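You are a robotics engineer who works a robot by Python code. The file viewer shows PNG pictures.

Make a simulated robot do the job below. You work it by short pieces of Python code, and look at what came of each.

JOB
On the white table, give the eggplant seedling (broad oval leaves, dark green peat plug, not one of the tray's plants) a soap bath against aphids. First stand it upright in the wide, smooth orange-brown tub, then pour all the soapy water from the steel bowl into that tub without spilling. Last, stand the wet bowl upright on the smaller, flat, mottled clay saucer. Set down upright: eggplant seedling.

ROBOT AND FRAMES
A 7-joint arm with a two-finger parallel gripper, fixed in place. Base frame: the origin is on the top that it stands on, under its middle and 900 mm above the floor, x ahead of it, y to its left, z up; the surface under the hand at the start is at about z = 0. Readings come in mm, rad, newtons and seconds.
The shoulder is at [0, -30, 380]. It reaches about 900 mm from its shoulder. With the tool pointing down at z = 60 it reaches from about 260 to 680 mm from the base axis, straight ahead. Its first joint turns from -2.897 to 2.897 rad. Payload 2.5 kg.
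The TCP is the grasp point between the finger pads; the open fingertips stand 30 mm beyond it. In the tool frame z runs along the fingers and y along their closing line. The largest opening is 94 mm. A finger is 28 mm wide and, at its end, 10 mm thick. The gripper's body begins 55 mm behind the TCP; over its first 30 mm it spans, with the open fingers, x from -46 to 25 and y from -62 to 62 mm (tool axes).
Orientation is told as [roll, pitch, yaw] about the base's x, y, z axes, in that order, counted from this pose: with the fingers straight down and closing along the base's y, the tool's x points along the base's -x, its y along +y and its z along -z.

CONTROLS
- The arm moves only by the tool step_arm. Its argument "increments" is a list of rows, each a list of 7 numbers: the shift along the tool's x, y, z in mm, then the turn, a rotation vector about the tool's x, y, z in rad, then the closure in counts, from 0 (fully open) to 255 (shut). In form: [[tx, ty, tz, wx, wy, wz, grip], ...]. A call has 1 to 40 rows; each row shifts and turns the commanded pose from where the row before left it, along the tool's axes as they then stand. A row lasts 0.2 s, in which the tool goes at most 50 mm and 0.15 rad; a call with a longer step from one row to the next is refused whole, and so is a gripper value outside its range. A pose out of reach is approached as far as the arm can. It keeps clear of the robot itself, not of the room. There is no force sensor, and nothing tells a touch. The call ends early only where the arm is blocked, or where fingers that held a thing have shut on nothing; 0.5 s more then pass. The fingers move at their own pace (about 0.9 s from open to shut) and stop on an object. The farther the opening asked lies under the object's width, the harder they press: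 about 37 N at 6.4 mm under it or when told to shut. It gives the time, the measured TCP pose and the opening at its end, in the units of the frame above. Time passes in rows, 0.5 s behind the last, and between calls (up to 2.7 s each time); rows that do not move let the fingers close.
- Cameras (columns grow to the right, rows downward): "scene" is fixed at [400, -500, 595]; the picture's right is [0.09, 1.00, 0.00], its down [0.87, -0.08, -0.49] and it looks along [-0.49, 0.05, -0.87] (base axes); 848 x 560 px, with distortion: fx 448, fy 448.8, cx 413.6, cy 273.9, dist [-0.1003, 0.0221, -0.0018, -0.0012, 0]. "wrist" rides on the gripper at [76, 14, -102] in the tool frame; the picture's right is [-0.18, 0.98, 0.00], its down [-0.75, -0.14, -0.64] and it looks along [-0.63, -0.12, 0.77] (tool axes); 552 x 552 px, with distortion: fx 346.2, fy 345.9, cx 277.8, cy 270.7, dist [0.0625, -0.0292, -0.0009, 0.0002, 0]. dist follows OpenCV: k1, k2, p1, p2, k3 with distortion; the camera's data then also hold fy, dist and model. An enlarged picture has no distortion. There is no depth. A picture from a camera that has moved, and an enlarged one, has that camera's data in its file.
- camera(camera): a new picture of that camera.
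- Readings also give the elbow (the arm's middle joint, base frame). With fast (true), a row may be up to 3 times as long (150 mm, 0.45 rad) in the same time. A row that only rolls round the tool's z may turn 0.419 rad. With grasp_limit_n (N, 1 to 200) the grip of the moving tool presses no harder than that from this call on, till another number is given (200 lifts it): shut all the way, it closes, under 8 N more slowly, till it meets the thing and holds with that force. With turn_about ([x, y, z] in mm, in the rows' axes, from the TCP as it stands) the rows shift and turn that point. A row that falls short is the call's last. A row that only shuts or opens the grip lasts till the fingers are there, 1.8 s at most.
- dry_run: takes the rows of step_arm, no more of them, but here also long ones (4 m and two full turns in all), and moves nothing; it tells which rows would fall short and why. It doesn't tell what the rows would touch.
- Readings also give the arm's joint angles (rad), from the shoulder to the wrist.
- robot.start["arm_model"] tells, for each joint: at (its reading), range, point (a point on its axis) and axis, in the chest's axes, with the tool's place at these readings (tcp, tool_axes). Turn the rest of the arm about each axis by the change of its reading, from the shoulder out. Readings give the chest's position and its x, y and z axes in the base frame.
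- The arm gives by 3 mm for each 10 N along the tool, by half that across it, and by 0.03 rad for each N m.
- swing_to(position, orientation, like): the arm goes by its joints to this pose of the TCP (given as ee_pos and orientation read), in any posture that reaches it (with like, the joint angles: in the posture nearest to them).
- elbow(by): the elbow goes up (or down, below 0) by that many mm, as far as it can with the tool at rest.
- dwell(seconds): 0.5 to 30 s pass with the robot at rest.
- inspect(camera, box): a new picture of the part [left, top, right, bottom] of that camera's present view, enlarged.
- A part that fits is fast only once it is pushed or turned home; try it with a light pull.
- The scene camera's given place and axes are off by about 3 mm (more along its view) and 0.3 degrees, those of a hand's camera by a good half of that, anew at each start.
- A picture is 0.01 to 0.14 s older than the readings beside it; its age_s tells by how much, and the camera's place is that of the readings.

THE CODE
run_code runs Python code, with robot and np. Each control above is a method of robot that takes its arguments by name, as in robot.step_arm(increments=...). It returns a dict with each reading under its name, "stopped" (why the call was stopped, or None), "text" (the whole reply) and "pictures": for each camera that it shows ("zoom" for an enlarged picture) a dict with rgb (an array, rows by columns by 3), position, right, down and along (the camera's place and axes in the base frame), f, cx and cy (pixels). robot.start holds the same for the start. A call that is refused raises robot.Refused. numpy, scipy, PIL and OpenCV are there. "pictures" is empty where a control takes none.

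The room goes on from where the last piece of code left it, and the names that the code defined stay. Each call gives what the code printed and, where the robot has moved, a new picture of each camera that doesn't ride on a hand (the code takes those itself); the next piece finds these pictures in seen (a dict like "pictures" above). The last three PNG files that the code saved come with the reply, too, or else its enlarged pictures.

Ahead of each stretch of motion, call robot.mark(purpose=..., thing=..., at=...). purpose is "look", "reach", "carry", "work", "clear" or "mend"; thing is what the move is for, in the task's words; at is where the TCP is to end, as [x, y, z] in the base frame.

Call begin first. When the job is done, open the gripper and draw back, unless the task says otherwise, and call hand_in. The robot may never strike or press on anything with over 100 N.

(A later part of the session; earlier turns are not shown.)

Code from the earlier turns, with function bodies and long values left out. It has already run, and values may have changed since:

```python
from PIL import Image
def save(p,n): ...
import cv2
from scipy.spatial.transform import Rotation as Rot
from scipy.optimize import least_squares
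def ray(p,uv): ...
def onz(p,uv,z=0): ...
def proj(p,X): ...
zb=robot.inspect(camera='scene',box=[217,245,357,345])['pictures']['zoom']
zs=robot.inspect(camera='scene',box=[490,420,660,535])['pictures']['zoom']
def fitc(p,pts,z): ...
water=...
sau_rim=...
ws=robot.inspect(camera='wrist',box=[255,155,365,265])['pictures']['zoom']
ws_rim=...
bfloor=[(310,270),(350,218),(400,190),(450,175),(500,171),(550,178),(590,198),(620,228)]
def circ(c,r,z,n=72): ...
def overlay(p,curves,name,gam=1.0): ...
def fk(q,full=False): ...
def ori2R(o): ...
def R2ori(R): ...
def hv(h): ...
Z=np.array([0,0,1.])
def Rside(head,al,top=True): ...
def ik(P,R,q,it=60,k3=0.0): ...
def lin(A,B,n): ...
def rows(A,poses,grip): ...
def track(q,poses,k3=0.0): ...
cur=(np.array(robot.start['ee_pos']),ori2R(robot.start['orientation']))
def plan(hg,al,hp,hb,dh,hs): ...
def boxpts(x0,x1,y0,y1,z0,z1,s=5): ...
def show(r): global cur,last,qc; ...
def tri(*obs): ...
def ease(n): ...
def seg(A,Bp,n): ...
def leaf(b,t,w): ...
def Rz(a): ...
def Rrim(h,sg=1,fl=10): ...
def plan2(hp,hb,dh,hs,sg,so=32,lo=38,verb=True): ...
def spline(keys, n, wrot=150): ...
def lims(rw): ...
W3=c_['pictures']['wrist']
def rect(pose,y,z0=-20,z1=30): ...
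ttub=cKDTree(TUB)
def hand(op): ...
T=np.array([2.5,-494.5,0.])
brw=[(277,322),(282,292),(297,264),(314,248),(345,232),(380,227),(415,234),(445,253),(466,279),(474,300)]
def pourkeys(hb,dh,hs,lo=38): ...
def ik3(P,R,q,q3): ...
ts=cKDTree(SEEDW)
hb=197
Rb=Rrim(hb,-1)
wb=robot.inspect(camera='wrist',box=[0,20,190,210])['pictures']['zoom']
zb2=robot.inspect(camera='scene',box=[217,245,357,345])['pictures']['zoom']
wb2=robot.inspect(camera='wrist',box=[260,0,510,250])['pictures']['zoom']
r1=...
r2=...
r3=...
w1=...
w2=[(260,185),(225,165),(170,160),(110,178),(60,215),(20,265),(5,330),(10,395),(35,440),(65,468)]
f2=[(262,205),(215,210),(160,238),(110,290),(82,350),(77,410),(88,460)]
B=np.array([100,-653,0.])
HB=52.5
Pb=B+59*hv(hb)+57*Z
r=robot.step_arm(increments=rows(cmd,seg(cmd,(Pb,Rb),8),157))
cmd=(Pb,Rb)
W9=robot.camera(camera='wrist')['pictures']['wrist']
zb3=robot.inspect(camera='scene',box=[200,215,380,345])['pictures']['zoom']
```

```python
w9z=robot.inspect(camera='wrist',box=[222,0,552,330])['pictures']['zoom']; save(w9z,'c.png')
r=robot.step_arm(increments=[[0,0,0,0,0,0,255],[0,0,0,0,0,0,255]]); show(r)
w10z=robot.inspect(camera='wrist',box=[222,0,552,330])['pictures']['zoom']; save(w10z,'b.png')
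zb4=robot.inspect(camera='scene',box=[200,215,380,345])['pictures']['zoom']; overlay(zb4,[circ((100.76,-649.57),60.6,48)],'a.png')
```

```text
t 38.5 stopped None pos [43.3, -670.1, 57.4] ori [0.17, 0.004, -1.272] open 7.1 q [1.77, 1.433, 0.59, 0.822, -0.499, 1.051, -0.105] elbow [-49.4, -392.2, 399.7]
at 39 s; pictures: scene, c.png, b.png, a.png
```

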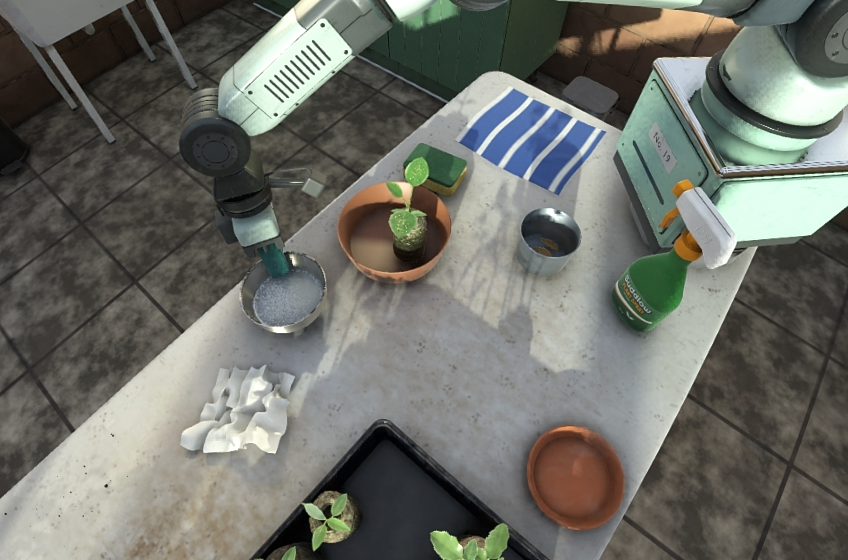

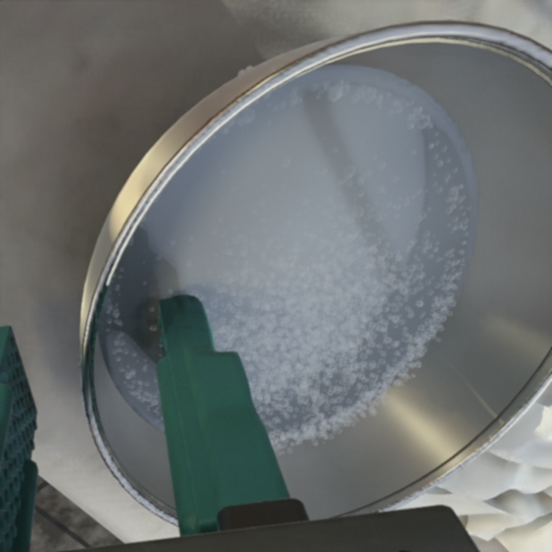

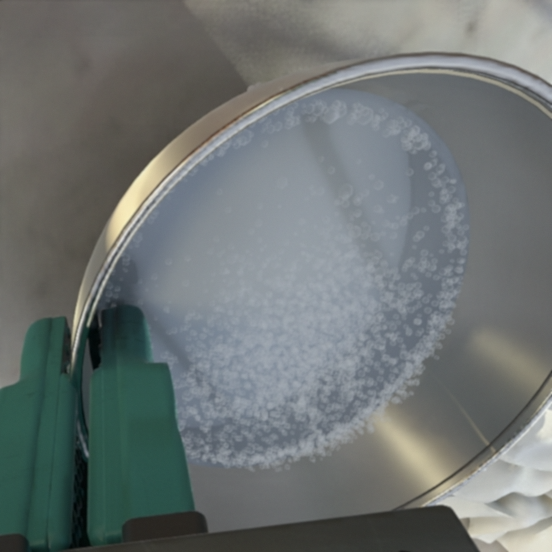

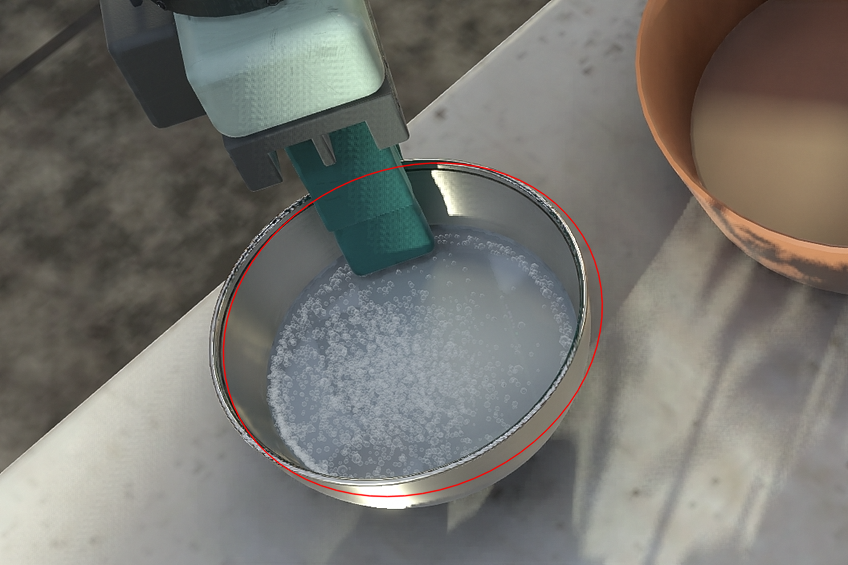

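```python
def shifted(p,d): q=dict(p); q['position']=p['position']+np.array(d); return q
def fit3(obs,c0,n0,r=59.0):
    n0=np.array(n0,float); u=np.cross(n0,[1,0.3,0.1]); u/=np.linalg.norm(u); v=np.cross(n0,u)
    def res(x):
        c=x[:3]; n=n0+x[3]*u+x[4]*v; n/=np.linalg.norm(n); o=[]
        for p,uv in obs:
            d=ray(p,uv); t=((c-p['position'])@n)/(d@n); X=p['position']+d*t[:,None]; o+=list(np.linalg.norm(X-c,axis=1)-r)
        return o
    s=least_squares(res,np.r_[c0,0,0]); n=n0+s.x[3]*u+s.x[4]*v
    return s.x[:3],n/np.linalg.norm(n),np.std(s.fun)
pre=[(88,370),(97,305),(125,237),(170,170),(230,110),(300,65),(370,38),(440,29),(500,37),(548,58),(548,372),(510,417),(460,462),(400,497),(160,511),(125,479),(98,430)]
post=[(88,318),(115,253),(160,192),(215,140),(280,100),(350,72),(430,60),(490,67),(548,91),(548,400),(510,438),(470,470),(420,500)]
posts=[(214,355),(224,305),(250,255),(290,212),(420,162),(470,165),(520,183),(560,215),(583,262),(586,315),(570,367),(535,416),(480,457),(420,479),(370,483),(320,477),(270,452),(232,412)]
print('pre',fit3([(w9z,pre)],B+HB*Z,Z),fit3([(zb,r3)],B+HB*Z,Z))
print('post',fit3([(w10z,post)],B+HB*Z,Z),fit3([(zb4,posts)],B+HB*Z,Z))
```

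```text
pre (array([ 100.038, -654.851,   53.212]), array([ 0.002, -0.005,  1.   ]), np.float64(0.21485903333796677)) (array([ 103.566, -648.261,   52.793]), array([-0.007, -0.001,  1.   ]), np.float64(0.24763476271071888))
post (array([ 100.617, -658.768,   54.375]), array([-0.078, -0.047,  0.996]), np.float64(0.07886924610961113)) (array([ 102.305, -650.826,   55.753]), array([-0.036, -0.021,  0.999]), np.float64(0.27141416457722506))
at 39 s; pictures: none, as the robot has not moved
```

```python
SH=np.array([-3.5,-6.6,0.4])
print(fit3([(w9z,pre),(shifted(zb,SH),r3)],B+HB*Z,Z))
cW,nW,e=fit3([(w10z,post),(shifted(zb4,SH),posts)],B+HB*Z,Z); print(cW,nW,e,np.degrees(np.arccos(nW[2])))
def bowlframe(cW,nW,pose):
    ex=cW-pose[0]; ex-=nW*(ex@nW); ex/=np.linalg.norm(ex)   # from grip towards the lip
    F=np.c_[ex,np.cross(nW,ex),nW]
    return F.T@(pose[0]-cW),F.T@pose[1]   # tool in bowl frame (origin: rim centre)
TB=bowlframe(cW,nW,cur); print(TB)
def toolpose(c,F): return (c+F@TB[0],F@TB[1])
prof=[(0,45),(3,49),(10,52),(17,54),(25,56),(33,57.5),(41,58.7),(50,60.3),(53.5,60.3)]
BOWL=np.concatenate([circ((0,0),np.interp(z,*zip(*prof)),z-52.5) for z in np.linspace(0,53.5,14)]+[circ((0,0),r_,-52.5,48) for r_ in (10,20,30,40)])
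def pourpose(th,lo,lz,dh):
    F=Rz(dh)@Rot.from_rotvec([0,np.radians(th),0]).as_matrix(); c=T-lo*hv(dh)+lz*Z-59*F[:,0]
    return c,F
# water volume vs tilt
inner=[(3,47.5),(21,51.8),(35,55.2),(52.5,58)]
g=np.mgrid[-58:58.1:1.5,-58:58.1:1.5,3.5:52.5:1].reshape(3,-1).T; g=g[np.hypot(g[:,0],g[:,1])<np.interp(g[:,2],*zip(*inner))]
print('V',(g[:,2]<21.5).sum()*2.25/1000)
for th in range(20,91,5):
    t_=np.radians(th); h=-(g[:,0]-58)*np.sin(t_)+(g[:,2]-52.5)*np.cos(t_); print(th,round((h<0).sum()*2.25/1000,1),end=' | ')
print()
H=np.concatenate(list(hand(7).values()))
dh=42
sched=[(0,52,122),(15,46,113),(30,40,100),(45,38,88),(60,38,78),(75,38,76),(88,38,84),(98,38,96)]
for th,lo,lz in sched:
    c,F=pourpose(th,lo,lz,dh); p,r_=toolpose(c,F); bw=BOWL@F.T+c
    print(th,'bowl-tub %.0f bowl-seed %.0f hand-seed %.0f'%(ttub.query(bw)[0].min(),ts.query(bw)[0].min(),ts.query(H@r_.T+p)[0].min()),p.round(0))
```

```text
(array([ 100.026, -654.927,   53.029]), array([-0.002, -0.005,  1.   ]), np.float64(0.24804464978279187))
[  99.431 -657.691   57.112] [-0.037 -0.036  0.999] 0.5419069938306534 2.954425080784743
(array([-57.418,   0.   ,   2.821]), array([[-0.082,  0.989,  0.125],
       [ 0.996,  0.084, -0.009],
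       [-0.019,  0.124, -0.992]]))
V 139.5225
20 238.4 | 25 189.2 | 30 143.9 | 35 108.6 | 40 81.7 | 45 61.6 | 50 44.4 | 55 31.5 | 60 20.8 | 65 12.6 | 70 6.3 | 75 1.8 | 80 0.0 | 85 0.0 | 90 0.0 | 
0 bowl-tub 20 bowl-seed 45 hand-seed 114 [-123. -607.  125.]
15 bowl-tub 17 bowl-seed 42 hand-seed 95 [-115. -600.  146.]
30 bowl-tub 12 bowl-seed 43 hand-seed 70 [-101. -588.  161.]
45 bowl-tub 11 bowl-seed 39 hand-seed 45 [ -85. -574.  172.]
60 bowl-tub 12 bowl-seed 39 hand-seed 22 [ -67. -557.  180.]
75 bowl-tub 22 bowl-seed 39 hand-seed 13 [ -46. -538.  189.]
88 bowl-tub 38 bowl-seed 26 hand-seed 19 [ -27. -521.  200.]
98 bowl-tub 55 bowl-seed 18 hand-seed 16 [ -12. -507.  211.]
at 39 s; pictures: none, as the robot has not moved
```

```python
sched=[(0,56,124),(15,49,116),(30,44,104),(45,42,92),(60,42,85),(75,42,86),(88,42,92),(98,43,103)]
from scipy.interpolate import PchipInterpolator
SI=PchipInterpolator([s[0] for s in sched],np.array(sched)[:,1:])
def pp(th): return toolpose(*pourpose(th,*SI(th),dh))
e_=cW-cur[0]; h0=np.degrees(np.arctan2(e_[1],e_[0])); print(h0)
up=toolpose(cW+18*Z,Rz(h0))
robot.mark(purpose='carry',thing='steel bowl',at=pp(15)[0].round(1).tolist())
r=robot.step_arm(increments=rows(cmd,seg(cmd,up,5),255)); show(r); print(up[0]); cmd=up
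w11z=robot.inspect(camera='wrist',box=[222,0,552,330])['pictures']['zoom']
im=w11z['rgb'].copy()
for u in post: cv2.circle(im,u,2,(255,0,0),-1)
Image.fromarray(im).save('b.png')
zb5=robot.inspect(camera='scene',box=[200,215,380,345])['pictures']['zoom']; overlay(shifted(zb5,SH),[circ(cW,59,cW[2]+18)],'a.png')
```

```text
12.466173789359582
t 40.4 stopped None pos [42.7, -670.1, 78.0] ori [0.126, -0.014, -1.27] open 7.1 q [1.77, 1.358, 0.565, 0.913, -0.513, 1.007, -0.058] elbow [-53.6, -391.9, 427.9]
[  43.367 -670.085   77.933]
at 40 s; pictures: scene, b.png, a.png
```

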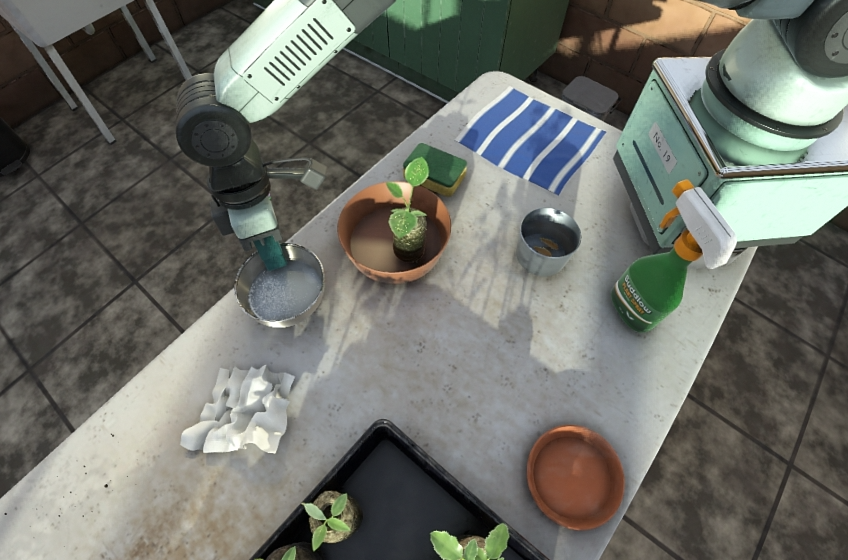

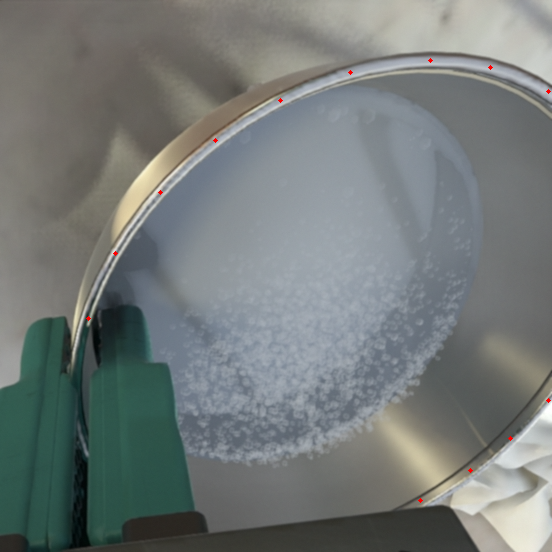

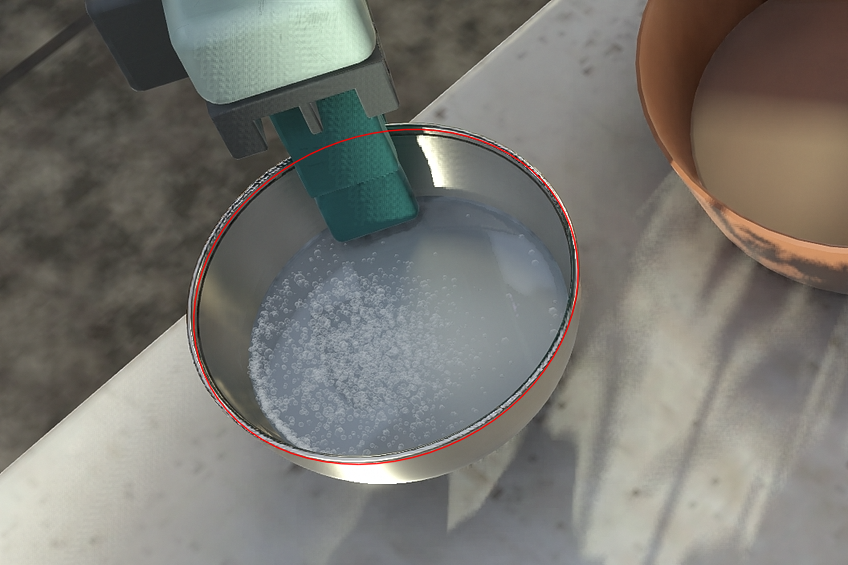

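```python
keys=[cmd,toolpose(np.array([90,-660,122.]),Rz(h0+2)),toolpose(np.array([-55,-630,130.]),Rz(35)),pp(15)]
psc=spline(keys,19)
ths=np.interp(np.arange(1,41),[0,1,2,6,20,32,38,40],[15,16,18,28,44,68,87,91])
psp=[pp(t) for t in ths]
Q=track(qc,psc+psp)
for (p,r_),q in zip(psc+psp,Q):
    F=r_@TB[1].T; c=p-F@TB[0]; bw=BOWL@F.T+c
    print(c.round(0),'tilt %.0f tub %.0f seed %.0f hand %.0f'%(np.degrees(np.arccos(min(1,F[2,2]))),ttub.query(bw)[0].min(),ts.query(bw)[0].min(),ts.query(H@r_.T+p)[0].min()),q.round(2))
print(robot.dry_run(increments=rows(cmd,psc[::2]+psp[1::2]+[pp(98)],255))['text'])
```

```text
[  99. -658.   77.] tilt 0 tub 50 seed 109 hand 68 [ 1.77  1.35  0.57  0.92 -0.51  1.   -0.06  0.  ]
[  98. -658.   81.] tilt 0 tub 51 seed 106 hand 70 [ 1.77  1.35  0.57  0.92 -0.51  1.01 -0.06  0.  ]
[  95. -658.   89.] tilt 0 tub 51 seed 103 hand 74 [ 1.78  1.33  0.57  0.92 -0.51  1.02 -0.07  0.  ]
[  90. -658.   98.] tilt 0 tub 50 seed 98 hand 79 [ 1.79  1.32  0.58  0.93 -0.51  1.04 -0.1   0.  ]
[  80. -656.  107.] tilt 0 tub 48 seed 93 hand 85 [ 1.81  1.31  0.59  0.93 -0.51  1.06 -0.13  0.  ]
[  68. -654.  115.] tilt 0 tub 44 seed 89 hand 91 [ 1.83  1.3   0.6   0.93 -0.52  1.08 -0.18  0.  ]
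[  52. -651.  121.] tilt 0 tub 40 seed 86 hand 100 [ 1.85  1.29  0.61  0.93 -0.52  1.1  -0.24  0.  ]
[  34. -648.  125.] tilt 0 tub 36 seed 83 hand 111 [ 1.88  1.29  0.61  0.92 -0.53  1.11 -0.31  0.  ]
[  15. -644.  126.] tilt 0 tub 33 seed 78 hand 122 [ 1.91  1.29  0.62  0.91 -0.54  1.13 -0.38  0.  ]
[  -5. -638.  127.] tilt 0 tub 30 seed 73 hand 121 [ 1.94  1.28  0.63  0.92 -0.55  1.13 -0.45  0.  ]
[ -23. -630.  128.] tilt 2 tub 28 seed 67 hand 120 [ 1.97  1.26  0.63  0.97 -0.57  1.11 -0.5   0.  ]
[ -39. -619.  129.] tilt 3 tub 26 seed 62 hand 119 [ 2.    1.23  0.62  1.04 -0.6   1.07 -0.53  0.  ]
[ -51. -608.  130.] tilt 6 tub 24 seed 58 hand 117 [ 2.03  1.18  0.61  1.14 -0.63  1.01 -0.54  0.  ]
[ -60. -596.  130.] tilt 8 tub 22 seed 54 hand 115 [ 2.05  1.13  0.59  1.23 -0.67  0.95 -0.53  0.  ]
[ -67. -586.  131.] tilt 10 tub 21 seed 51 hand 111 [ 2.06  1.09  0.57  1.32 -0.7   0.89 -0.51  0.  ]
[ -71. -577.  131.] tilt 12 tub 20 seed 49 hand 106 [ 2.07  1.05  0.56  1.38 -0.73  0.84 -0.49  0.  ]
[ -74. -571.  131.] tilt 14 tub 20 seed 46 hand 103 [ 2.07  1.03  0.54  1.43 -0.76  0.8  -0.47  0.  ]
[ -76. -567.  131.] tilt 15 tub 19 seed 44 hand 100 [ 2.07  1.01  0.53  1.47 -0.77  0.77 -0.46  0.  ]
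[ -76. -565.  131.] tilt 15 tub 19 seed 43 hand 99 [ 2.07  1.    0.53  1.48 -0.78  0.76 -0.45  0.  ]
[ -76. -565.  132.] tilt 16 tub 19 seed 43 hand 98 [ 2.06  0.99  0.51  1.49 -0.79  0.75 -0.43  0.  ]
[ -75. -564.  132.] tilt 18 tub 19 seed 43 hand 95 [ 2.04  0.97  0.49  1.53 -0.82  0.71 -0.39  0.  ]
[ -73. -563.  133.] tilt 20 tub 18 seed 43 hand 91 [ 2.01  0.94  0.45  1.57 -0.86  0.67 -0.32  0.  ]
[ -72. -562.  133.] tilt 23 tub 17 seed 43 hand 87 [ 1.97  0.91  0.41  1.61 -0.91  0.62 -0.26  0.  ]
[ -71. -560.  133.] tilt 25 tub 17 seed 43 hand 83 [ 1.93  0.89  0.36  1.65 -0.95  0.58 -0.18  0.  ]
[ -69. -559.  133.] tilt 28 tub 16 seed 43 hand 79 [ 1.89  0.86  0.31  1.69 -1.01  0.54 -0.1   0.  ]
[ -69. -559.  133.] tilt 29 tub 16 seed 44 hand 77 [ 1.86  0.85  0.28  1.7  -1.03  0.52 -0.06  0.  ]
[ -68. -558.  134.] tilt 30 tub 16 seed 44 hand 75 [ 1.84  0.84  0.25  1.72 -1.06  0.51 -0.02  0.  ]
[ -67. -557.  134.] tilt 31 tub 15 seed 44 hand 73 [ 1.81  0.83  0.22  1.73 -1.09  0.49  0.03  0.  ]
[ -67. -557.  134.] tilt 33 tub 15 seed 44 hand 71 [ 1.79  0.82  0.2   1.75 -1.12  0.48  0.07  0.  ]
[ -66. -556.  134.] tilt 34 tub 15 seed 45 hand 69 [ 1.76  0.82  0.17  1.77 -1.16  0.46  0.12  0.  ]
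[ -65. -556.  134.] tilt 35 tub 15 seed 45 hand 67 [ 1.73  0.81  0.14  1.78 -1.19  0.45  0.17  0.  ]
[ -65. -555.  134.] tilt 36 tub 15 seed 45 hand 65 [ 1.7   0.8   0.1   1.8  -1.23  0.44  0.22  0.  ]
[ -64. -555.  134.] tilt 37 tub 15 seed 45 hand 63 [ 1.67  0.8   0.07  1.81 -1.27  0.43  0.28  0.  ]
[ -64. -554.  133.] tilt 38 tub 15 seed 45 hand 62 [ 1.64  0.8   0.04  1.82 -1.31  0.42  0.34  0.  ]
[ -63. -553.  133.] tilt 39 tub 15 seed 45 hand 60 [ 1.61  0.79  0.01  1.84 -1.35  0.41  0.4   0.  ]
[ -62. -553.  133.] tilt 41 tub 15 seed 44 hand 58 [ 1.58  0.79 -0.01  1.85 -1.4   0.4   0.46  0.  ]
[ -62. -552.  133.] tilt 42 tub 15 seed 44 hand 56 [ 1.56  0.79 -0.04  1.86 -1.45  0.4   0.52  0.  ]
[ -61. -552.  134.] tilt 43 tub 15 seed 44 hand 54 [ 1.53  0.79 -0.06  1.88 -1.5   0.4   0.58  0.  ]
[ -60. -551.  134.] tilt 44 tub 15 seed 43 hand 52 [ 1.51  0.79 -0.08  1.89 -1.55  0.41  0.65  0.  ]
[ -59. -550.  134.] tilt 46 tub 15 seed 43 hand 49 [ 1.48  0.78 -0.1   1.91 -1.63  0.43  0.75  0.  ]
[ -58. -549.  134.] tilt 48 tub 15 seed 43 hand 46 [ 1.45  0.78 -0.11  1.93 -1.7   0.45  0.84  0.  ]
[ -57. -548.  134.] tilt 50 tub 16 seed 43 hand 43 [ 1.43  0.79 -0.12  1.95 -1.76  0.49  0.91  0.  ]
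[ -56. -547.  134.] tilt 52 tub 16 seed 43 hand 40 [ 1.42  0.79 -0.12  1.97 -1.82  0.53  0.98  0.  ]
[ -54. -546.  134.] tilt 54 tub 17 seed 43 hand 37 [ 1.4   0.79 -0.12  1.99 -1.86  0.57  1.04  0.  ]
[ -53. -545.  135.] tilt 56 tub 18 seed 43 hand 34 [ 1.39  0.79 -0.12  2.   -1.89  0.61  1.09  0.  ]
[ -52. -544.  135.] tilt 58 tub 18 seed 43 hand 32 [ 1.37  0.8  -0.12  2.02 -1.92  0.66  1.13  0.  ]
[ -51. -542.  136.] tilt 60 tub 20 seed 43 hand 30 [ 1.35  0.8  -0.12  2.03 -1.94  0.7   1.17  0.  ]
[ -49. -541.  137.] tilt 62 tub 21 seed 43 hand 28 [ 1.34  0.81 -0.12  2.05 -1.96  0.74  1.2   0.  ]
[ -48. -540.  138.] tilt 64 tub 23 seed 43 hand 26 [ 1.32  0.81 -0.12  2.06 -1.97  0.79  1.23  0.  ]
[ -47. -539.  139.] tilt 66 tub 25 seed 43 hand 25 [ 1.3   0.82 -0.12  2.07 -1.98  0.83  1.26  0.  ]
[ -45. -537.  140.] tilt 68 tub 26 seed 43 hand 24 [ 1.29  0.83 -0.12  2.08 -1.99  0.87  1.29  0.  ]
[ -43. -535.  141.] tilt 71 tub 29 seed 41 hand 23 [ 1.26  0.84 -0.13  2.1  -1.99  0.94  1.33  0.  ]
[ -41. -533.  143.] tilt 74 tub 31 seed 39 hand 21 [ 1.23  0.86 -0.13  2.11 -1.99  1.    1.36  0.  ]
[ -38. -531.  144.] tilt 77 tub 34 seed 37 hand 21 [ 1.2   0.88 -0.14  2.12 -1.98  1.07  1.39  0.  ]
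[ -36. -529.  146.] tilt 81 tub 37 seed 35 hand 20 [ 1.17  0.9  -0.14  2.12 -1.97  1.13  1.42  0.  ]
[ -33. -527.  148.] tilt 84 tub 41 seed 32 hand 21 [ 1.14  0.93 -0.15  2.13 -1.96  1.19  1.45  0.  ]
[ -31. -525.  150.] tilt 87 tub 44 seed 30 hand 22 [ 1.12  0.95 -0.15  2.13 -1.94  1.25  1.47  0.  ]
[ -29. -523.  152.] tilt 89 tub 46 seed 28 hand 23 [ 1.1   0.96 -0.16  2.13 -1.93  1.29  1.48  0.  ]
[ -28. -522.  153.] tilt 91 tub 49 seed 27 hand 24 [ 1.09  0.98 -0.16  2.13 -1.92  1.32  1.5   0.  ]
every row is in reach
at 40 s; pictures: scene
```

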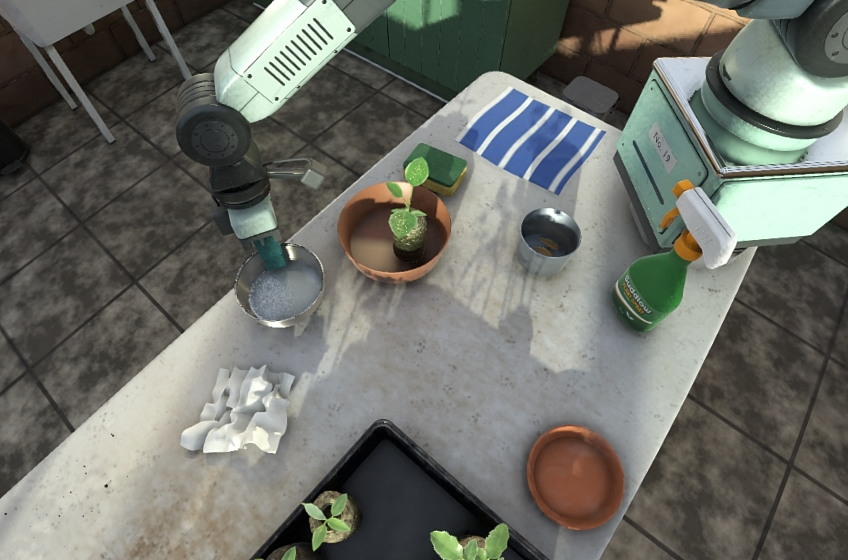

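```python
r=robot.step_arm(increments=rows(cmd,psc,255)); show(r); cmd=psc[-1]; print(cmd[0],R2ori(cmd[1]))
def bowlnow(pose):
    F=pose[1]@TB[1].T; return pose[0]-F@TB[0],F
def look(box=[290,50,520,295]):
    c,F=bowlnow(cur); rim=circ((0,0),59,0)@F.T+c; lip=rim[np.argmin(rim[:,2])]
    print('tilt',np.degrees(np.arccos(F[2,2])).round(1),'lip',lip.round(1),'from tub centre',np.linalg.norm((lip-T)[:2]).round(1))
    Wn=robot.camera(camera='wrist')['pictures']['wrist']; save(Wn,'w.png')
    zn=robot.inspect(camera='scene',box=box)['pictures']['zoom']; overlay(shifted(zn,SH),[rim,np.array([lip,[lip[0],lip[1],3]])],'a.png')
    return Wn,zn
_=look([250,90,520,295])
```

```text
t 44.5 stopped None pos [-116.8, -601.9, 148.4] ori [-0.135, 0.003, -0.752] open 7.1 q [2.082, 1.011, 0.545, 1.477, -0.801, 0.773, -0.445] elbow [-142.8, -322.9, 548.2]
[-116.939 -602.043  148.856] [-0.137  0.003 -0.753]
tilt 14.9 lip [ -33.8 -527.   115.8] from tub centre 48.7
at 45 s; pictures: scene, w.png, a.png
```

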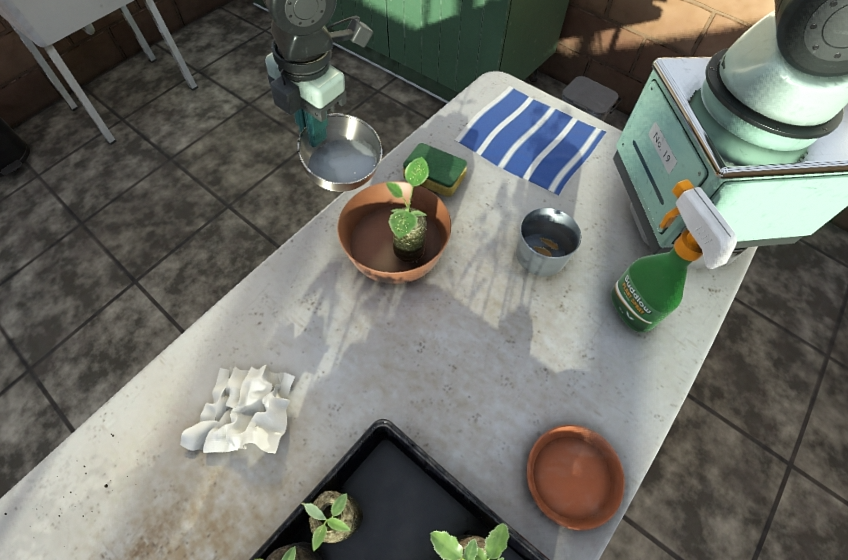

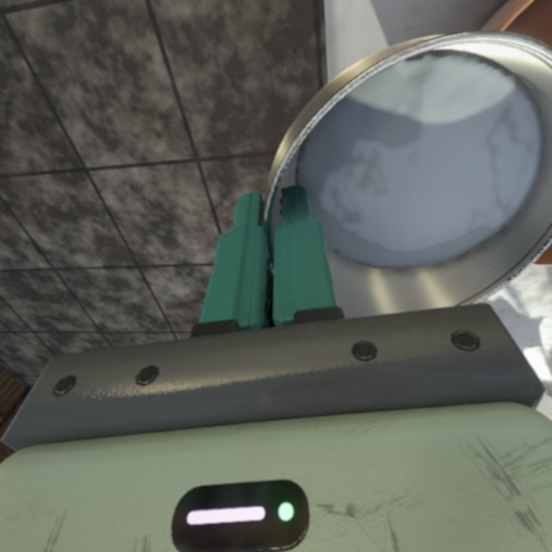

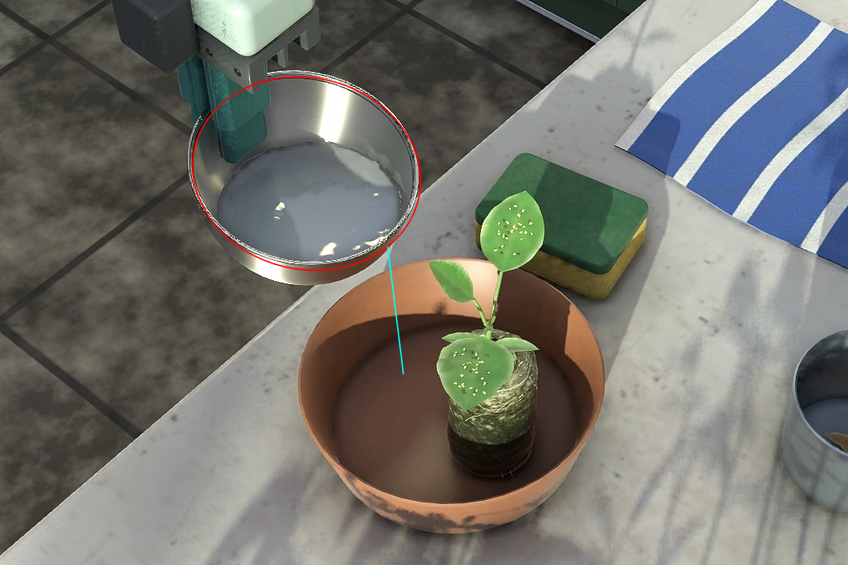

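```python
sched=[(0,56,124),(15,49,116),(28,37,103),(45,35,88),(60,36,83),(75,39,86),(88,42,92),(98,43,103),(104,45,110)]
SI=PchipInterpolator([s[0] for s in sched],np.array(sched)[:,1:])
for th in range(15,105,8):
    p,r_=pp(th); c,F=bowlnow((p,r_)); bw=BOWL@F.T+c
    print(th,'tub %.0f seed %.0f hand %.0f'%(ttub.query(bw)[0].min(),ts.query(bw)[0].min(),ts.query(H@r_.T+p)[0].min()))
ths=np.interp(np.arange(1,25),[0,1,2,6,20,23,24],[15,16,18,28,45,50,51])
psp=[pp(t) for t in ths]
robot.mark(purpose='work',thing='soapy water from the steel bowl into the tub',at=pp(98)[0].round(1).tolist())
r=robot.step_arm(increments=rows(cmd,psp,255)); show(r); cmd=psp[-1]; print(cmd[0],R2ori(cmd[1]))
_=look([250,90,520,295])
```

```text
15 tub 19 seed 43 hand 99
23 tub 17 seed 39 hand 82
31 tub 13 seed 40 hand 66
39 tub 10 seed 37 hand 52
47 tub 12 seed 36 hand 41
55 tub 14 seed 36 hand 31
63 tub 20 seed 37 hand 25
71 tub 28 seed 38 hand 23
79 tub 36 seed 34 hand 22
87 tub 44 seed 30 hand 22
95 tub 56 seed 25 hand 25
103 tub 66 seed 23 hand 19
t 50.2 stopped None pos [-76.3, -566.2, 179.4] ori [-0.766, 0.05, -0.767] open 7.0 q [1.463, 0.784, -0.058, 1.979, -1.826, 0.552, 0.972] elbow [28.2, -313.0, 613.1]
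[ -76.481 -565.615  177.454] [-0.764  0.052 -0.771]
tilt 51.1 lip [ -23.7 -518.7   87. ] from tub centre 35.7
at 51 s; pictures: scene, w.png, a.png
```

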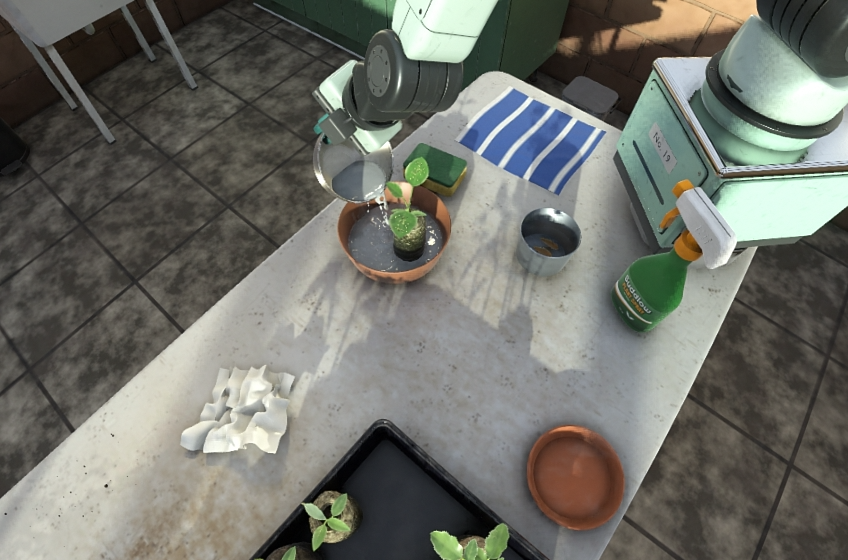

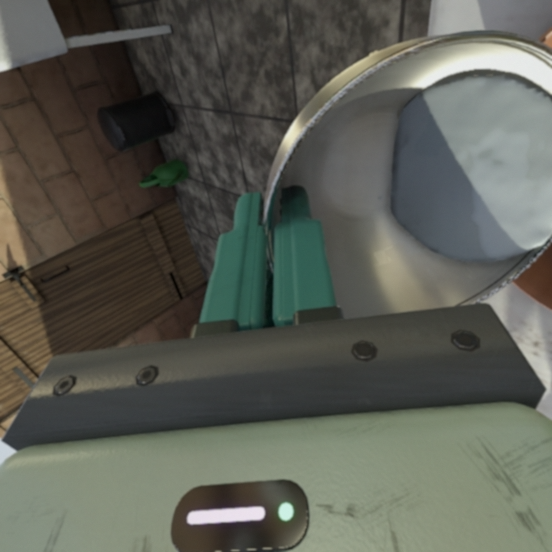

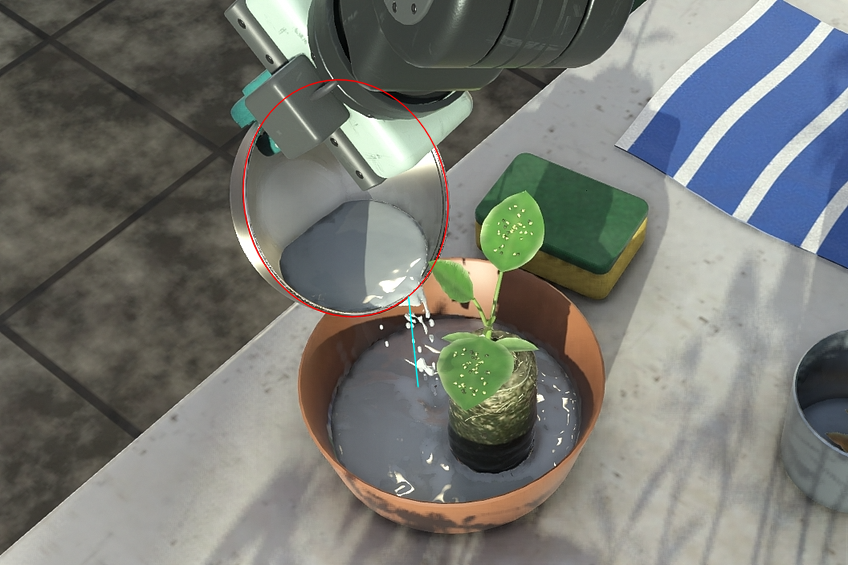

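```python
ths=np.interp(np.arange(1,27),[0,1,12,24,25,26],[51,52,70,98,100,101])
psp=[pp(t) for t in ths]
r=robot.step_arm(increments=rows(cmd,psp,255)+[[0,0,0,0,0,0,255]]*5); show(r); cmd=psp[-1]; print(cmd[0],R2ori(cmd[1]))
_=look([250,90,520,295])
save(robot.inspect(camera='wrist',box=[252,20,552,320])['pictures']['zoom'],'b.png')
```

```text
t 59.7 stopped None pos [-10.3, -507.2, 221.4] ori [-1.637, 0.086, -0.833] open 7.0 q [1.054, 1.051, -0.138, 2.115, -1.868, 1.529, 1.539] elbow [161.1, -324.0, 528.3]
[ -11.487 -507.094  220.199] [-1.638  0.084 -0.835]
tilt 100.9 lip [ -28.9 -523.7  107.6] from tub centre 42.9
at 60 s; pictures: scene, w.png, a.png, b.png
```

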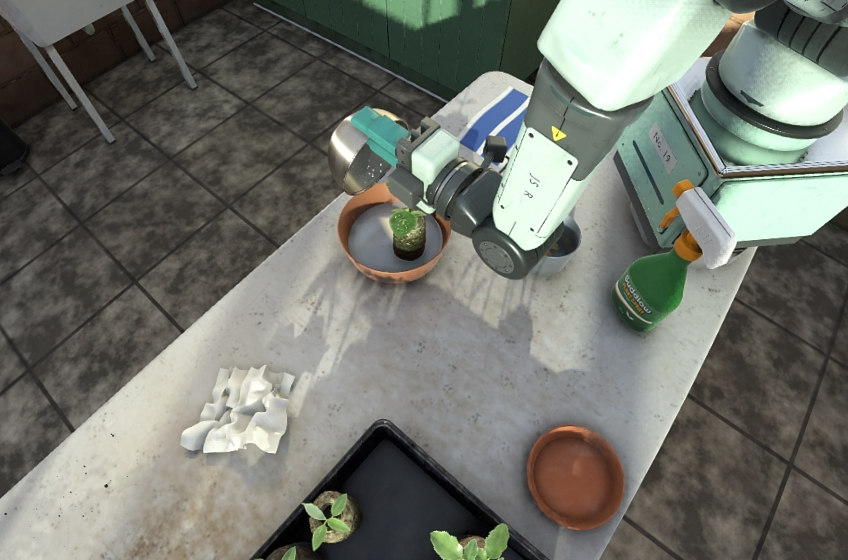

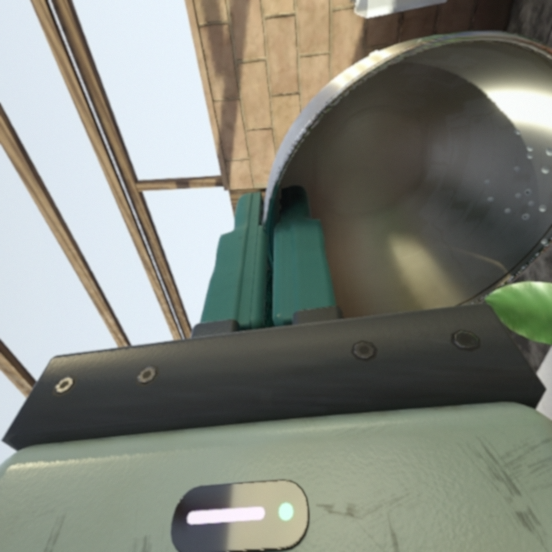

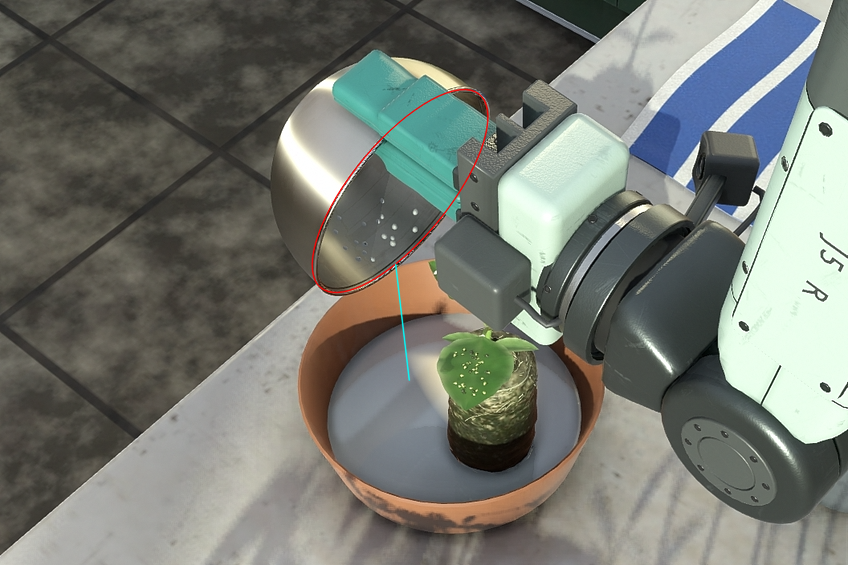

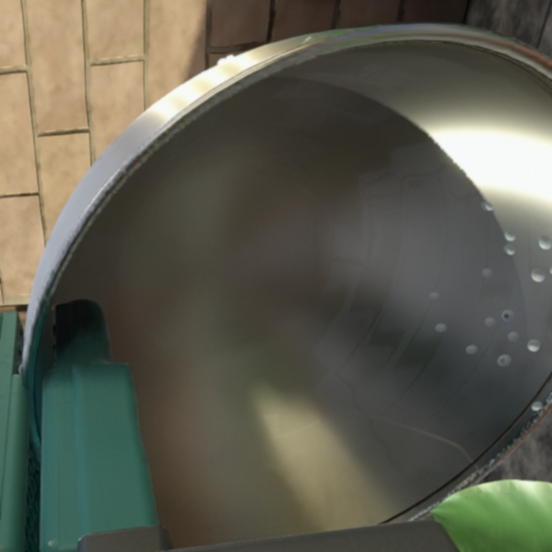

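```python
SA=np.array([370.5,-305,0.])
def Ft(h,th): return Rz(h)@Rot.from_rotvec([0,np.radians(th),0]).as_matrix()
hs=45
c0_,F0_=bowlnow(cmd); print(c0_)
keys=[cmd,toolpose(np.array([-35,-528,200.]),Ft(42,62)),toolpose(np.array([-20,-520,245.]),Ft(42,18)),toolpose(np.array([130,-440,240.]),Ft(43,0)),toolpose(SA+np.array([-10,-5,185.]),Ft(hs,0)),toolpose(SA+100*Z,Ft(hs,0))]
pss=spline(keys,30,wrot=200)
Q=track(qc,pss)
for (p,r_),q in zip(pss,Q):
    c,F=bowlnow((p,r_)); bw=BOWL@F.T+c
    print(c.round(0),'tilt %.0f tub %.0f seed %.0f hand %.0f'%(np.degrees(np.arccos(min(1,F[2,2]))),ttub.query(bw)[0].min(),ts.query(bw)[0].min(),ts.query(H@r_.T+p)[0].min()),q.round(2))
rw=rows(cmd,pss,255); print(lims(rw),robot.dry_run(increments=rw)['text'])
```

```text
[ -21.687 -516.278  164.374]
[ -22. -516.  165.] tilt 100 tub 64 seed 23 hand 22 [ 1.06  1.04 -0.14  2.12 -1.87  1.52  1.54  0.  ]
[ -22. -517.  166.] tilt 99 tub 65 seed 23 hand 26 [ 1.07  1.02 -0.13  2.13 -1.88  1.49  1.52  0.  ]
[ -23. -518.  167.] tilt 96 tub 65 seed 22 hand 32 [ 1.09  0.99 -0.12  2.14 -1.9   1.45  1.5   0.  ]
[ -24. -519.  170.] tilt 92 tub 67 seed 22 hand 38 [ 1.11  0.94 -0.11  2.15 -1.92  1.38  1.47  0.  ]
[ -26. -520.  174.] tilt 87 tub 68 seed 20 hand 45 [ 1.15  0.88 -0.1   2.16 -1.93  1.29  1.42  0.  ]
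[ -27. -521.  178.] tilt 81 tub 71 seed 17 hand 54 [ 1.19  0.81 -0.09  2.17 -1.94  1.17  1.35  0.  ]
[ -28. -522.  184.] tilt 74 tub 74 seed 13 hand 66 [ 1.24  0.74 -0.07  2.16 -1.93  1.03  1.26  0.  ]
[ -28. -523.  192.] tilt 66 tub 78 seed 10 hand 80 [ 1.31  0.67 -0.05  2.14 -1.87  0.87  1.13  0.  ]
[ -28. -523.  201.] tilt 58 tub 86 seed 9 hand 97 [ 1.37  0.61 -0.04  2.1  -1.74  0.69  0.93  0.  ]
[ -27. -523.  211.] tilt 48 tub 97 seed 18 hand 114 [ 1.45  0.57 -0.02  2.03 -1.45  0.55  0.58  0.  ]
[ -24. -521.  222.] tilt 38 tub 112 seed 22 hand 115 [ 1.62  0.56  0.13  1.94 -1.06  0.53  0.13  0.  ]
[ -13. -516.  233.] tilt 27 tub 127 seed 24 hand 109 [ 1.81  0.58  0.32  1.84 -0.76  0.63 -0.21  0.  ]
[  10. -504.  240.] tilt 17 tub 135 seed 42 hand 95 [ 1.9   0.62  0.44  1.79 -0.58  0.74 -0.38  0.  ]
[  41. -487.  243.] tilt 11 tub 133 seed 51 hand 84 [ 1.92  0.63  0.51  1.79 -0.48  0.8  -0.42  0.  ]
[  75. -469.  241.] tilt 7 tub 136 seed 56 hand 79 [ 1.91  0.64  0.55  1.82 -0.43  0.81 -0.4   0.  ]
[ 110. -450.  238.] tilt 4 tub 137 seed 56 hand 82 [ 1.87  0.64  0.58  1.86 -0.4   0.79 -0.36  0.  ]
[ 145. -431.  233.] tilt 2 tub 134 seed 59 hand 75 [ 1.82  0.64  0.6   1.89 -0.38  0.77 -0.3   0.  ]
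[ 179. -412.  227.] tilt 1 tub 141 seed 82 hand 82 [ 1.76  0.64  0.6   1.93 -0.37  0.73 -0.24  0.  ]
[ 212. -393.  220.] tilt 0 tub 156 seed 112 hand 104 [ 1.69  0.65  0.6   1.96 -0.37  0.7  -0.16  0.  ]
[ 244. -376.  213.] tilt 0 tub 177 seed 144 hand 132 [ 1.6   0.66  0.6   1.97 -0.37  0.67 -0.08  0.  ]
[ 273. -359.  205.] tilt 0 tub 199 seed 174 hand 154 [ 1.52  0.67  0.58  1.98 -0.38  0.63 -0.01  0.  ]
[ 299. -345.  194.] tilt 0 tub 220 seed 201 hand 167 [ 1.43  0.69  0.56  1.98 -0.4   0.6   0.06  0.  ]
[ 322. -332.  180.] tilt 0 tub 239 seed 224 hand 180 [ 1.36  0.72  0.54  1.97 -0.41  0.57  0.13  0.  ]
[ 340. -322.  165.] tilt 0 tub 253 seed 242 hand 191 [ 1.29  0.76  0.51  1.96 -0.43  0.54  0.18  0.  ]
[ 353. -314.  148.] tilt 0 tub 263 seed 256 hand 198 [ 1.23  0.79  0.48  1.95 -0.44  0.51  0.22  0.  ]
[ 362. -310.  133.] tilt 0 tub 269 seed 266 hand 203 [ 1.19  0.83  0.46  1.93 -0.46  0.48  0.25  0.  ]
[ 367. -307.  119.] tilt 0 tub 272 seed 271 hand 206 [ 1.16  0.86  0.44  1.92 -0.47  0.46  0.26  0.  ]
[ 369. -306.  109.] tilt 0 tub 273 seed 275 hand 207 [ 1.15  0.88  0.42  1.91 -0.48  0.44  0.27  0.  ]
[ 370. -305.  102.] tilt 0 tub 273 seed 276 hand 207 [ 1.14  0.9   0.41  1.91 -0.48  0.43  0.28  0.  ]
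[ 370. -305.  100.] tilt 0 tub 273 seed 277 hand 207 [ 1.14  0.9   0.41  1.91 -0.48  0.42  0.28  0.  ]
(np.float64(40.2), np.float64(0.189)) every row is in reach
at 60 s; pictures: scene
```

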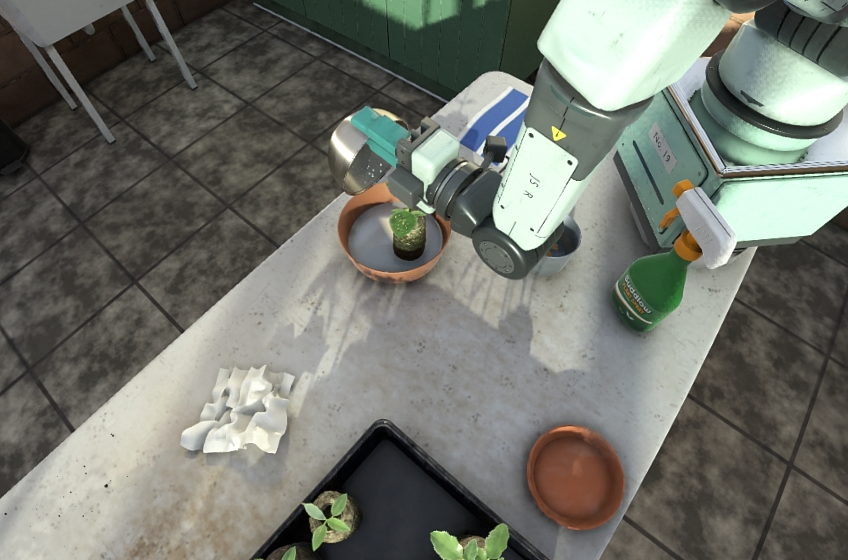

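```python
keys=[cmd,toolpose(np.array([-47,-539,205.]),Ft(42,66)),toolpose(np.array([-38,-533,247.]),Ft(42,18)),toolpose(np.array([130,-440,238.]),Ft(43,0)),toolpose(SA+np.array([-10,-5,185.]),Ft(hs,0)),toolpose(SA+100*Z,Ft(hs,0))]
pss=spline(keys,34,wrot=280)
cl=[]
for p,r_ in pss:
    c,F=bowlnow((p,r_)); cl.append(min(ts.query(BOWL@F.T+c)[0].min(),ts.query(H@r_.T+p)[0].min()))
rw=rows(cmd,pss,255); print(np.round(cl),lims(rw))
if min(cl)>20 and lims(rw)[1]<0.15:
    robot.mark(purpose='carry',thing='steel bowl',at=toolpose(SA+57*Z,Ft(hs,0))[0].round(1).tolist())
    r=robot.step_arm(increments=rw); show(r); cmd=pss[-1]; print(cmd[0],R2ori(cmd[1]))
    W12=robot.camera(camera='wrist')['pictures']['wrist']; save(W12,'w.png')
    w12z=robot.inspect(camera='wrist',box=[222,0,552,330])['pictures']['zoom']; c,F=bowlnow(cur)
    overlay(w12z,[circ(SA,60.3,18),circ((0,0),59,0)@F.T+c],'b.png')
    zs2=robot.inspect(camera='scene',box=[480,410,705,560])['pictures']['zoom']; save(zs2,'a.png')
```

```text
[ 22.  23.  24.  25.  26.  26.  26.  25.  25.  23.  23.  29.  35.  36.  32.  36.  49.  53.  55.  53.  65.  88. 113. 141. 158. 171. 183. 193. 200.
 204. 206. 207. 207. 207.] (np.float64(40.4), np.float64(0.147))
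t 66.9 stopped None pos [329.7, -345.8, 102.0] ori [0.123, -0.02, -0.703] open 7.1 q [1.122, 0.897, 0.393, 1.909, -0.466, 0.412, 0.265] elbow [146.4, -302.4, 582.0]
[ 329.899 -345.601  102.821] [ 0.124 -0.019 -0.703]
at 67 s; pictures: scene, w.png, b.png, a.png
```

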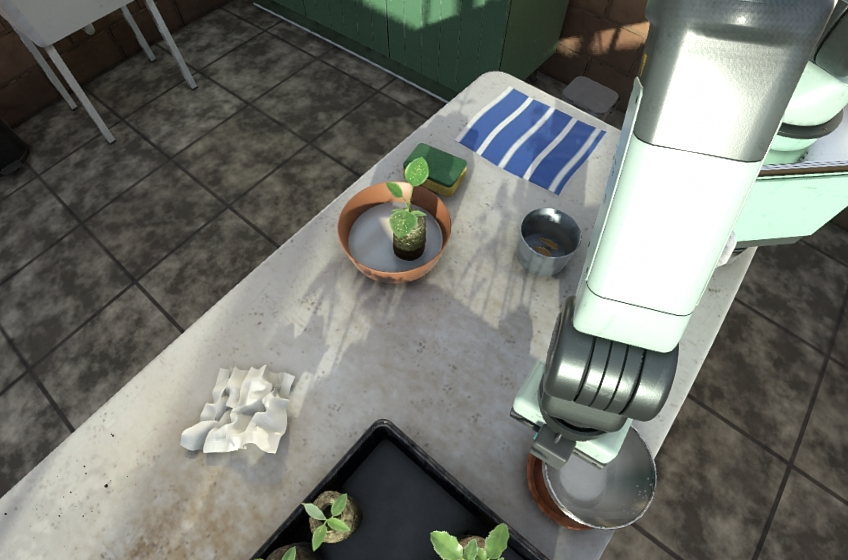

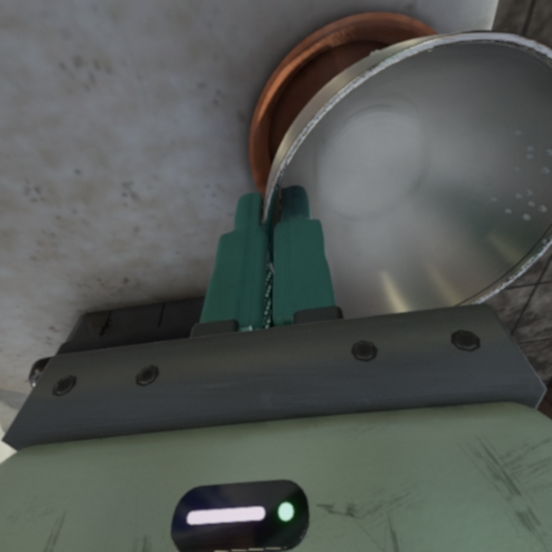

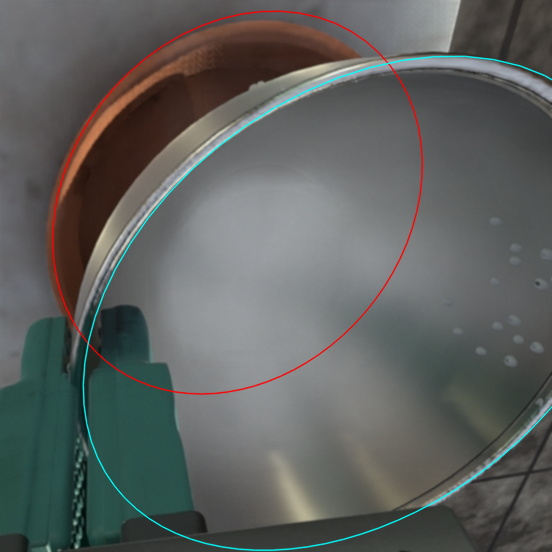

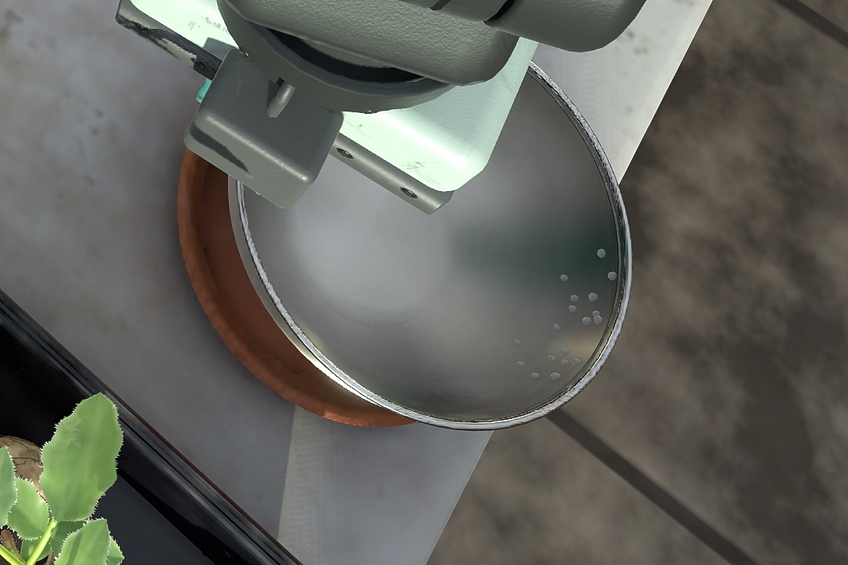

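```python
bs=[(240,190),(249,245),(275,305),(315,357),(370,400),(425,421),(480,426),(535,414),(580,383),(612,335),(627,270),(620,205),(598,146),(565,98),(535,68)]
sw=[(66,312),(52,275),(47,235),(53,185),(75,130),(112,82),(160,47),(210,26),(260,19),(305,26),(340,42),(360,55)]
c,F=bowlnow(cur); print(c)
for z in (96,99,102): print('bowl scene',z,fitc(zs2,bs,z),'wrist',fitc(w12z,post,z))
for z in (14,16,18,20): print('saucer scene',z,fitc(zs,sau_rim,z),'wrist',fitc(w12z,sw,z),'w0',fitc(ws,ws_rim,z)[:2])
print(fit3([(zs2,bs)],c,Z),fit3([(w12z,post)],c,Z))
```

```text
[ 370.298 -305.199   99.133]
bowl scene 96 (array([ 372.604, -298.131]), np.float64(59.81292206892024), np.float64(0.3039918900188385)) wrist (array([ 371.004, -306.431]), np.float64(59.671965092099924), np.float64(0.39796442247347935))
bowl scene 99 (array([ 372.769, -299.345]), np.float64(59.453325343055134), np.float64(0.3021642834656331)) wrist (array([ 368.248, -306.077]), np.float64(58.01441050620616), np.float64(0.38690985518254345))
bowl scene 102 (array([ 372.933, -300.559]), np.float64(59.0937286171923), np.float64(0.3003366769124092)) wrist (array([ 365.493, -305.724]), np.float64(56.35685592031618), np.float64(0.3758552878915897))
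saucer scene 14 (array([ 373.69 , -297.845]), np.float64(61.050632464280085), np.float64(0.32104253542304667)) wrist (array([ 368.711, -307.011]), np.float64(59.02812615232919), np.float64(0.3037296797733634)) w0 (array([ 373.011, -305.029]), np.float64(60.72650598163704))
saucer scene 16 (array([ 373.78 , -298.541]), np.float64(60.840475381784245), np.float64(0.31993739760748025)) wrist (array([ 367.691, -306.871]), np.float64(58.406777455987644), np.float64(0.30053252524942975)) w0 (array([ 371.809, -305.017]), np.float64(60.43553086912528))
saucer scene 18 (array([ 373.871, -299.237]), np.float64(60.63031829929056), np.float64(0.318832259791908)) wrist (array([ 366.671, -306.731]), np.float64(57.78542875964878), np.float64(0.29733537072550037)) w0 (array([ 370.607, -305.005]), np.float64(60.144555756608554))
saucer scene 20 (array([ 373.961, -299.932]), np.float64(60.4201612168005), np.float64(0.3177271219763336)) wrist (array([ 365.651, -306.591]), np.float64(57.164080063308376), np.float64(0.2941382162015725)) w0 (array([ 369.406, -304.994]), np.float64(59.85358064409554))
(array([ 373.569, -298.128,   96.042]), array([ 0.046, -0.032,  0.998]), np.float64(0.08539797844257466)) (array([ 371.029, -305.987,   94.806]), array([-0.026, -0.03 ,  0.999]), np.float64(0.07886733141397471))
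at 67 s; pictures: none, as the robot has not moved
```

```python
tgt=toolpose(np.array([371.3,-305.2,55.5]),Ft(hs,0))
robot.mark(purpose='carry',thing='steel bowl',at=tgt[0].round(1).tolist())
r=robot.step_arm(increments=rows(cmd,seg(cmd,tgt,8),255)); show(r); cmd=tgt; print(cmd[0],R2ori(cmd[1]))
w13z=robot.inspect(camera='wrist',box=[222,0,552,330])['pictures']['zoom']
im=w13z['rgb'].copy()
for u in post: cv2.circle(im,u,2,(255,0,0),-1)
Image.fromarray(im).save('b.png')
zs3=robot.inspect(camera='scene',box=[480,410,705,560])['pictures']['zoom']; overlay(zs3,[circ((373.87,-299.24),60.6,18)],'a.png')
```

```text
t 68.6 stopped None pos [330.9, -345.7, 61.7] ori [0.134, -0.014, -0.704] open 7.1 q [1.101, 0.993, 0.358, 1.868, -0.478, 0.361, 0.257] elbow [161.3, -313.5, 551.9]
[ 330.699 -345.801   58.321] [ 0.124 -0.019 -0.703]
at 69 s; pictures: scene, b.png, a.png
```

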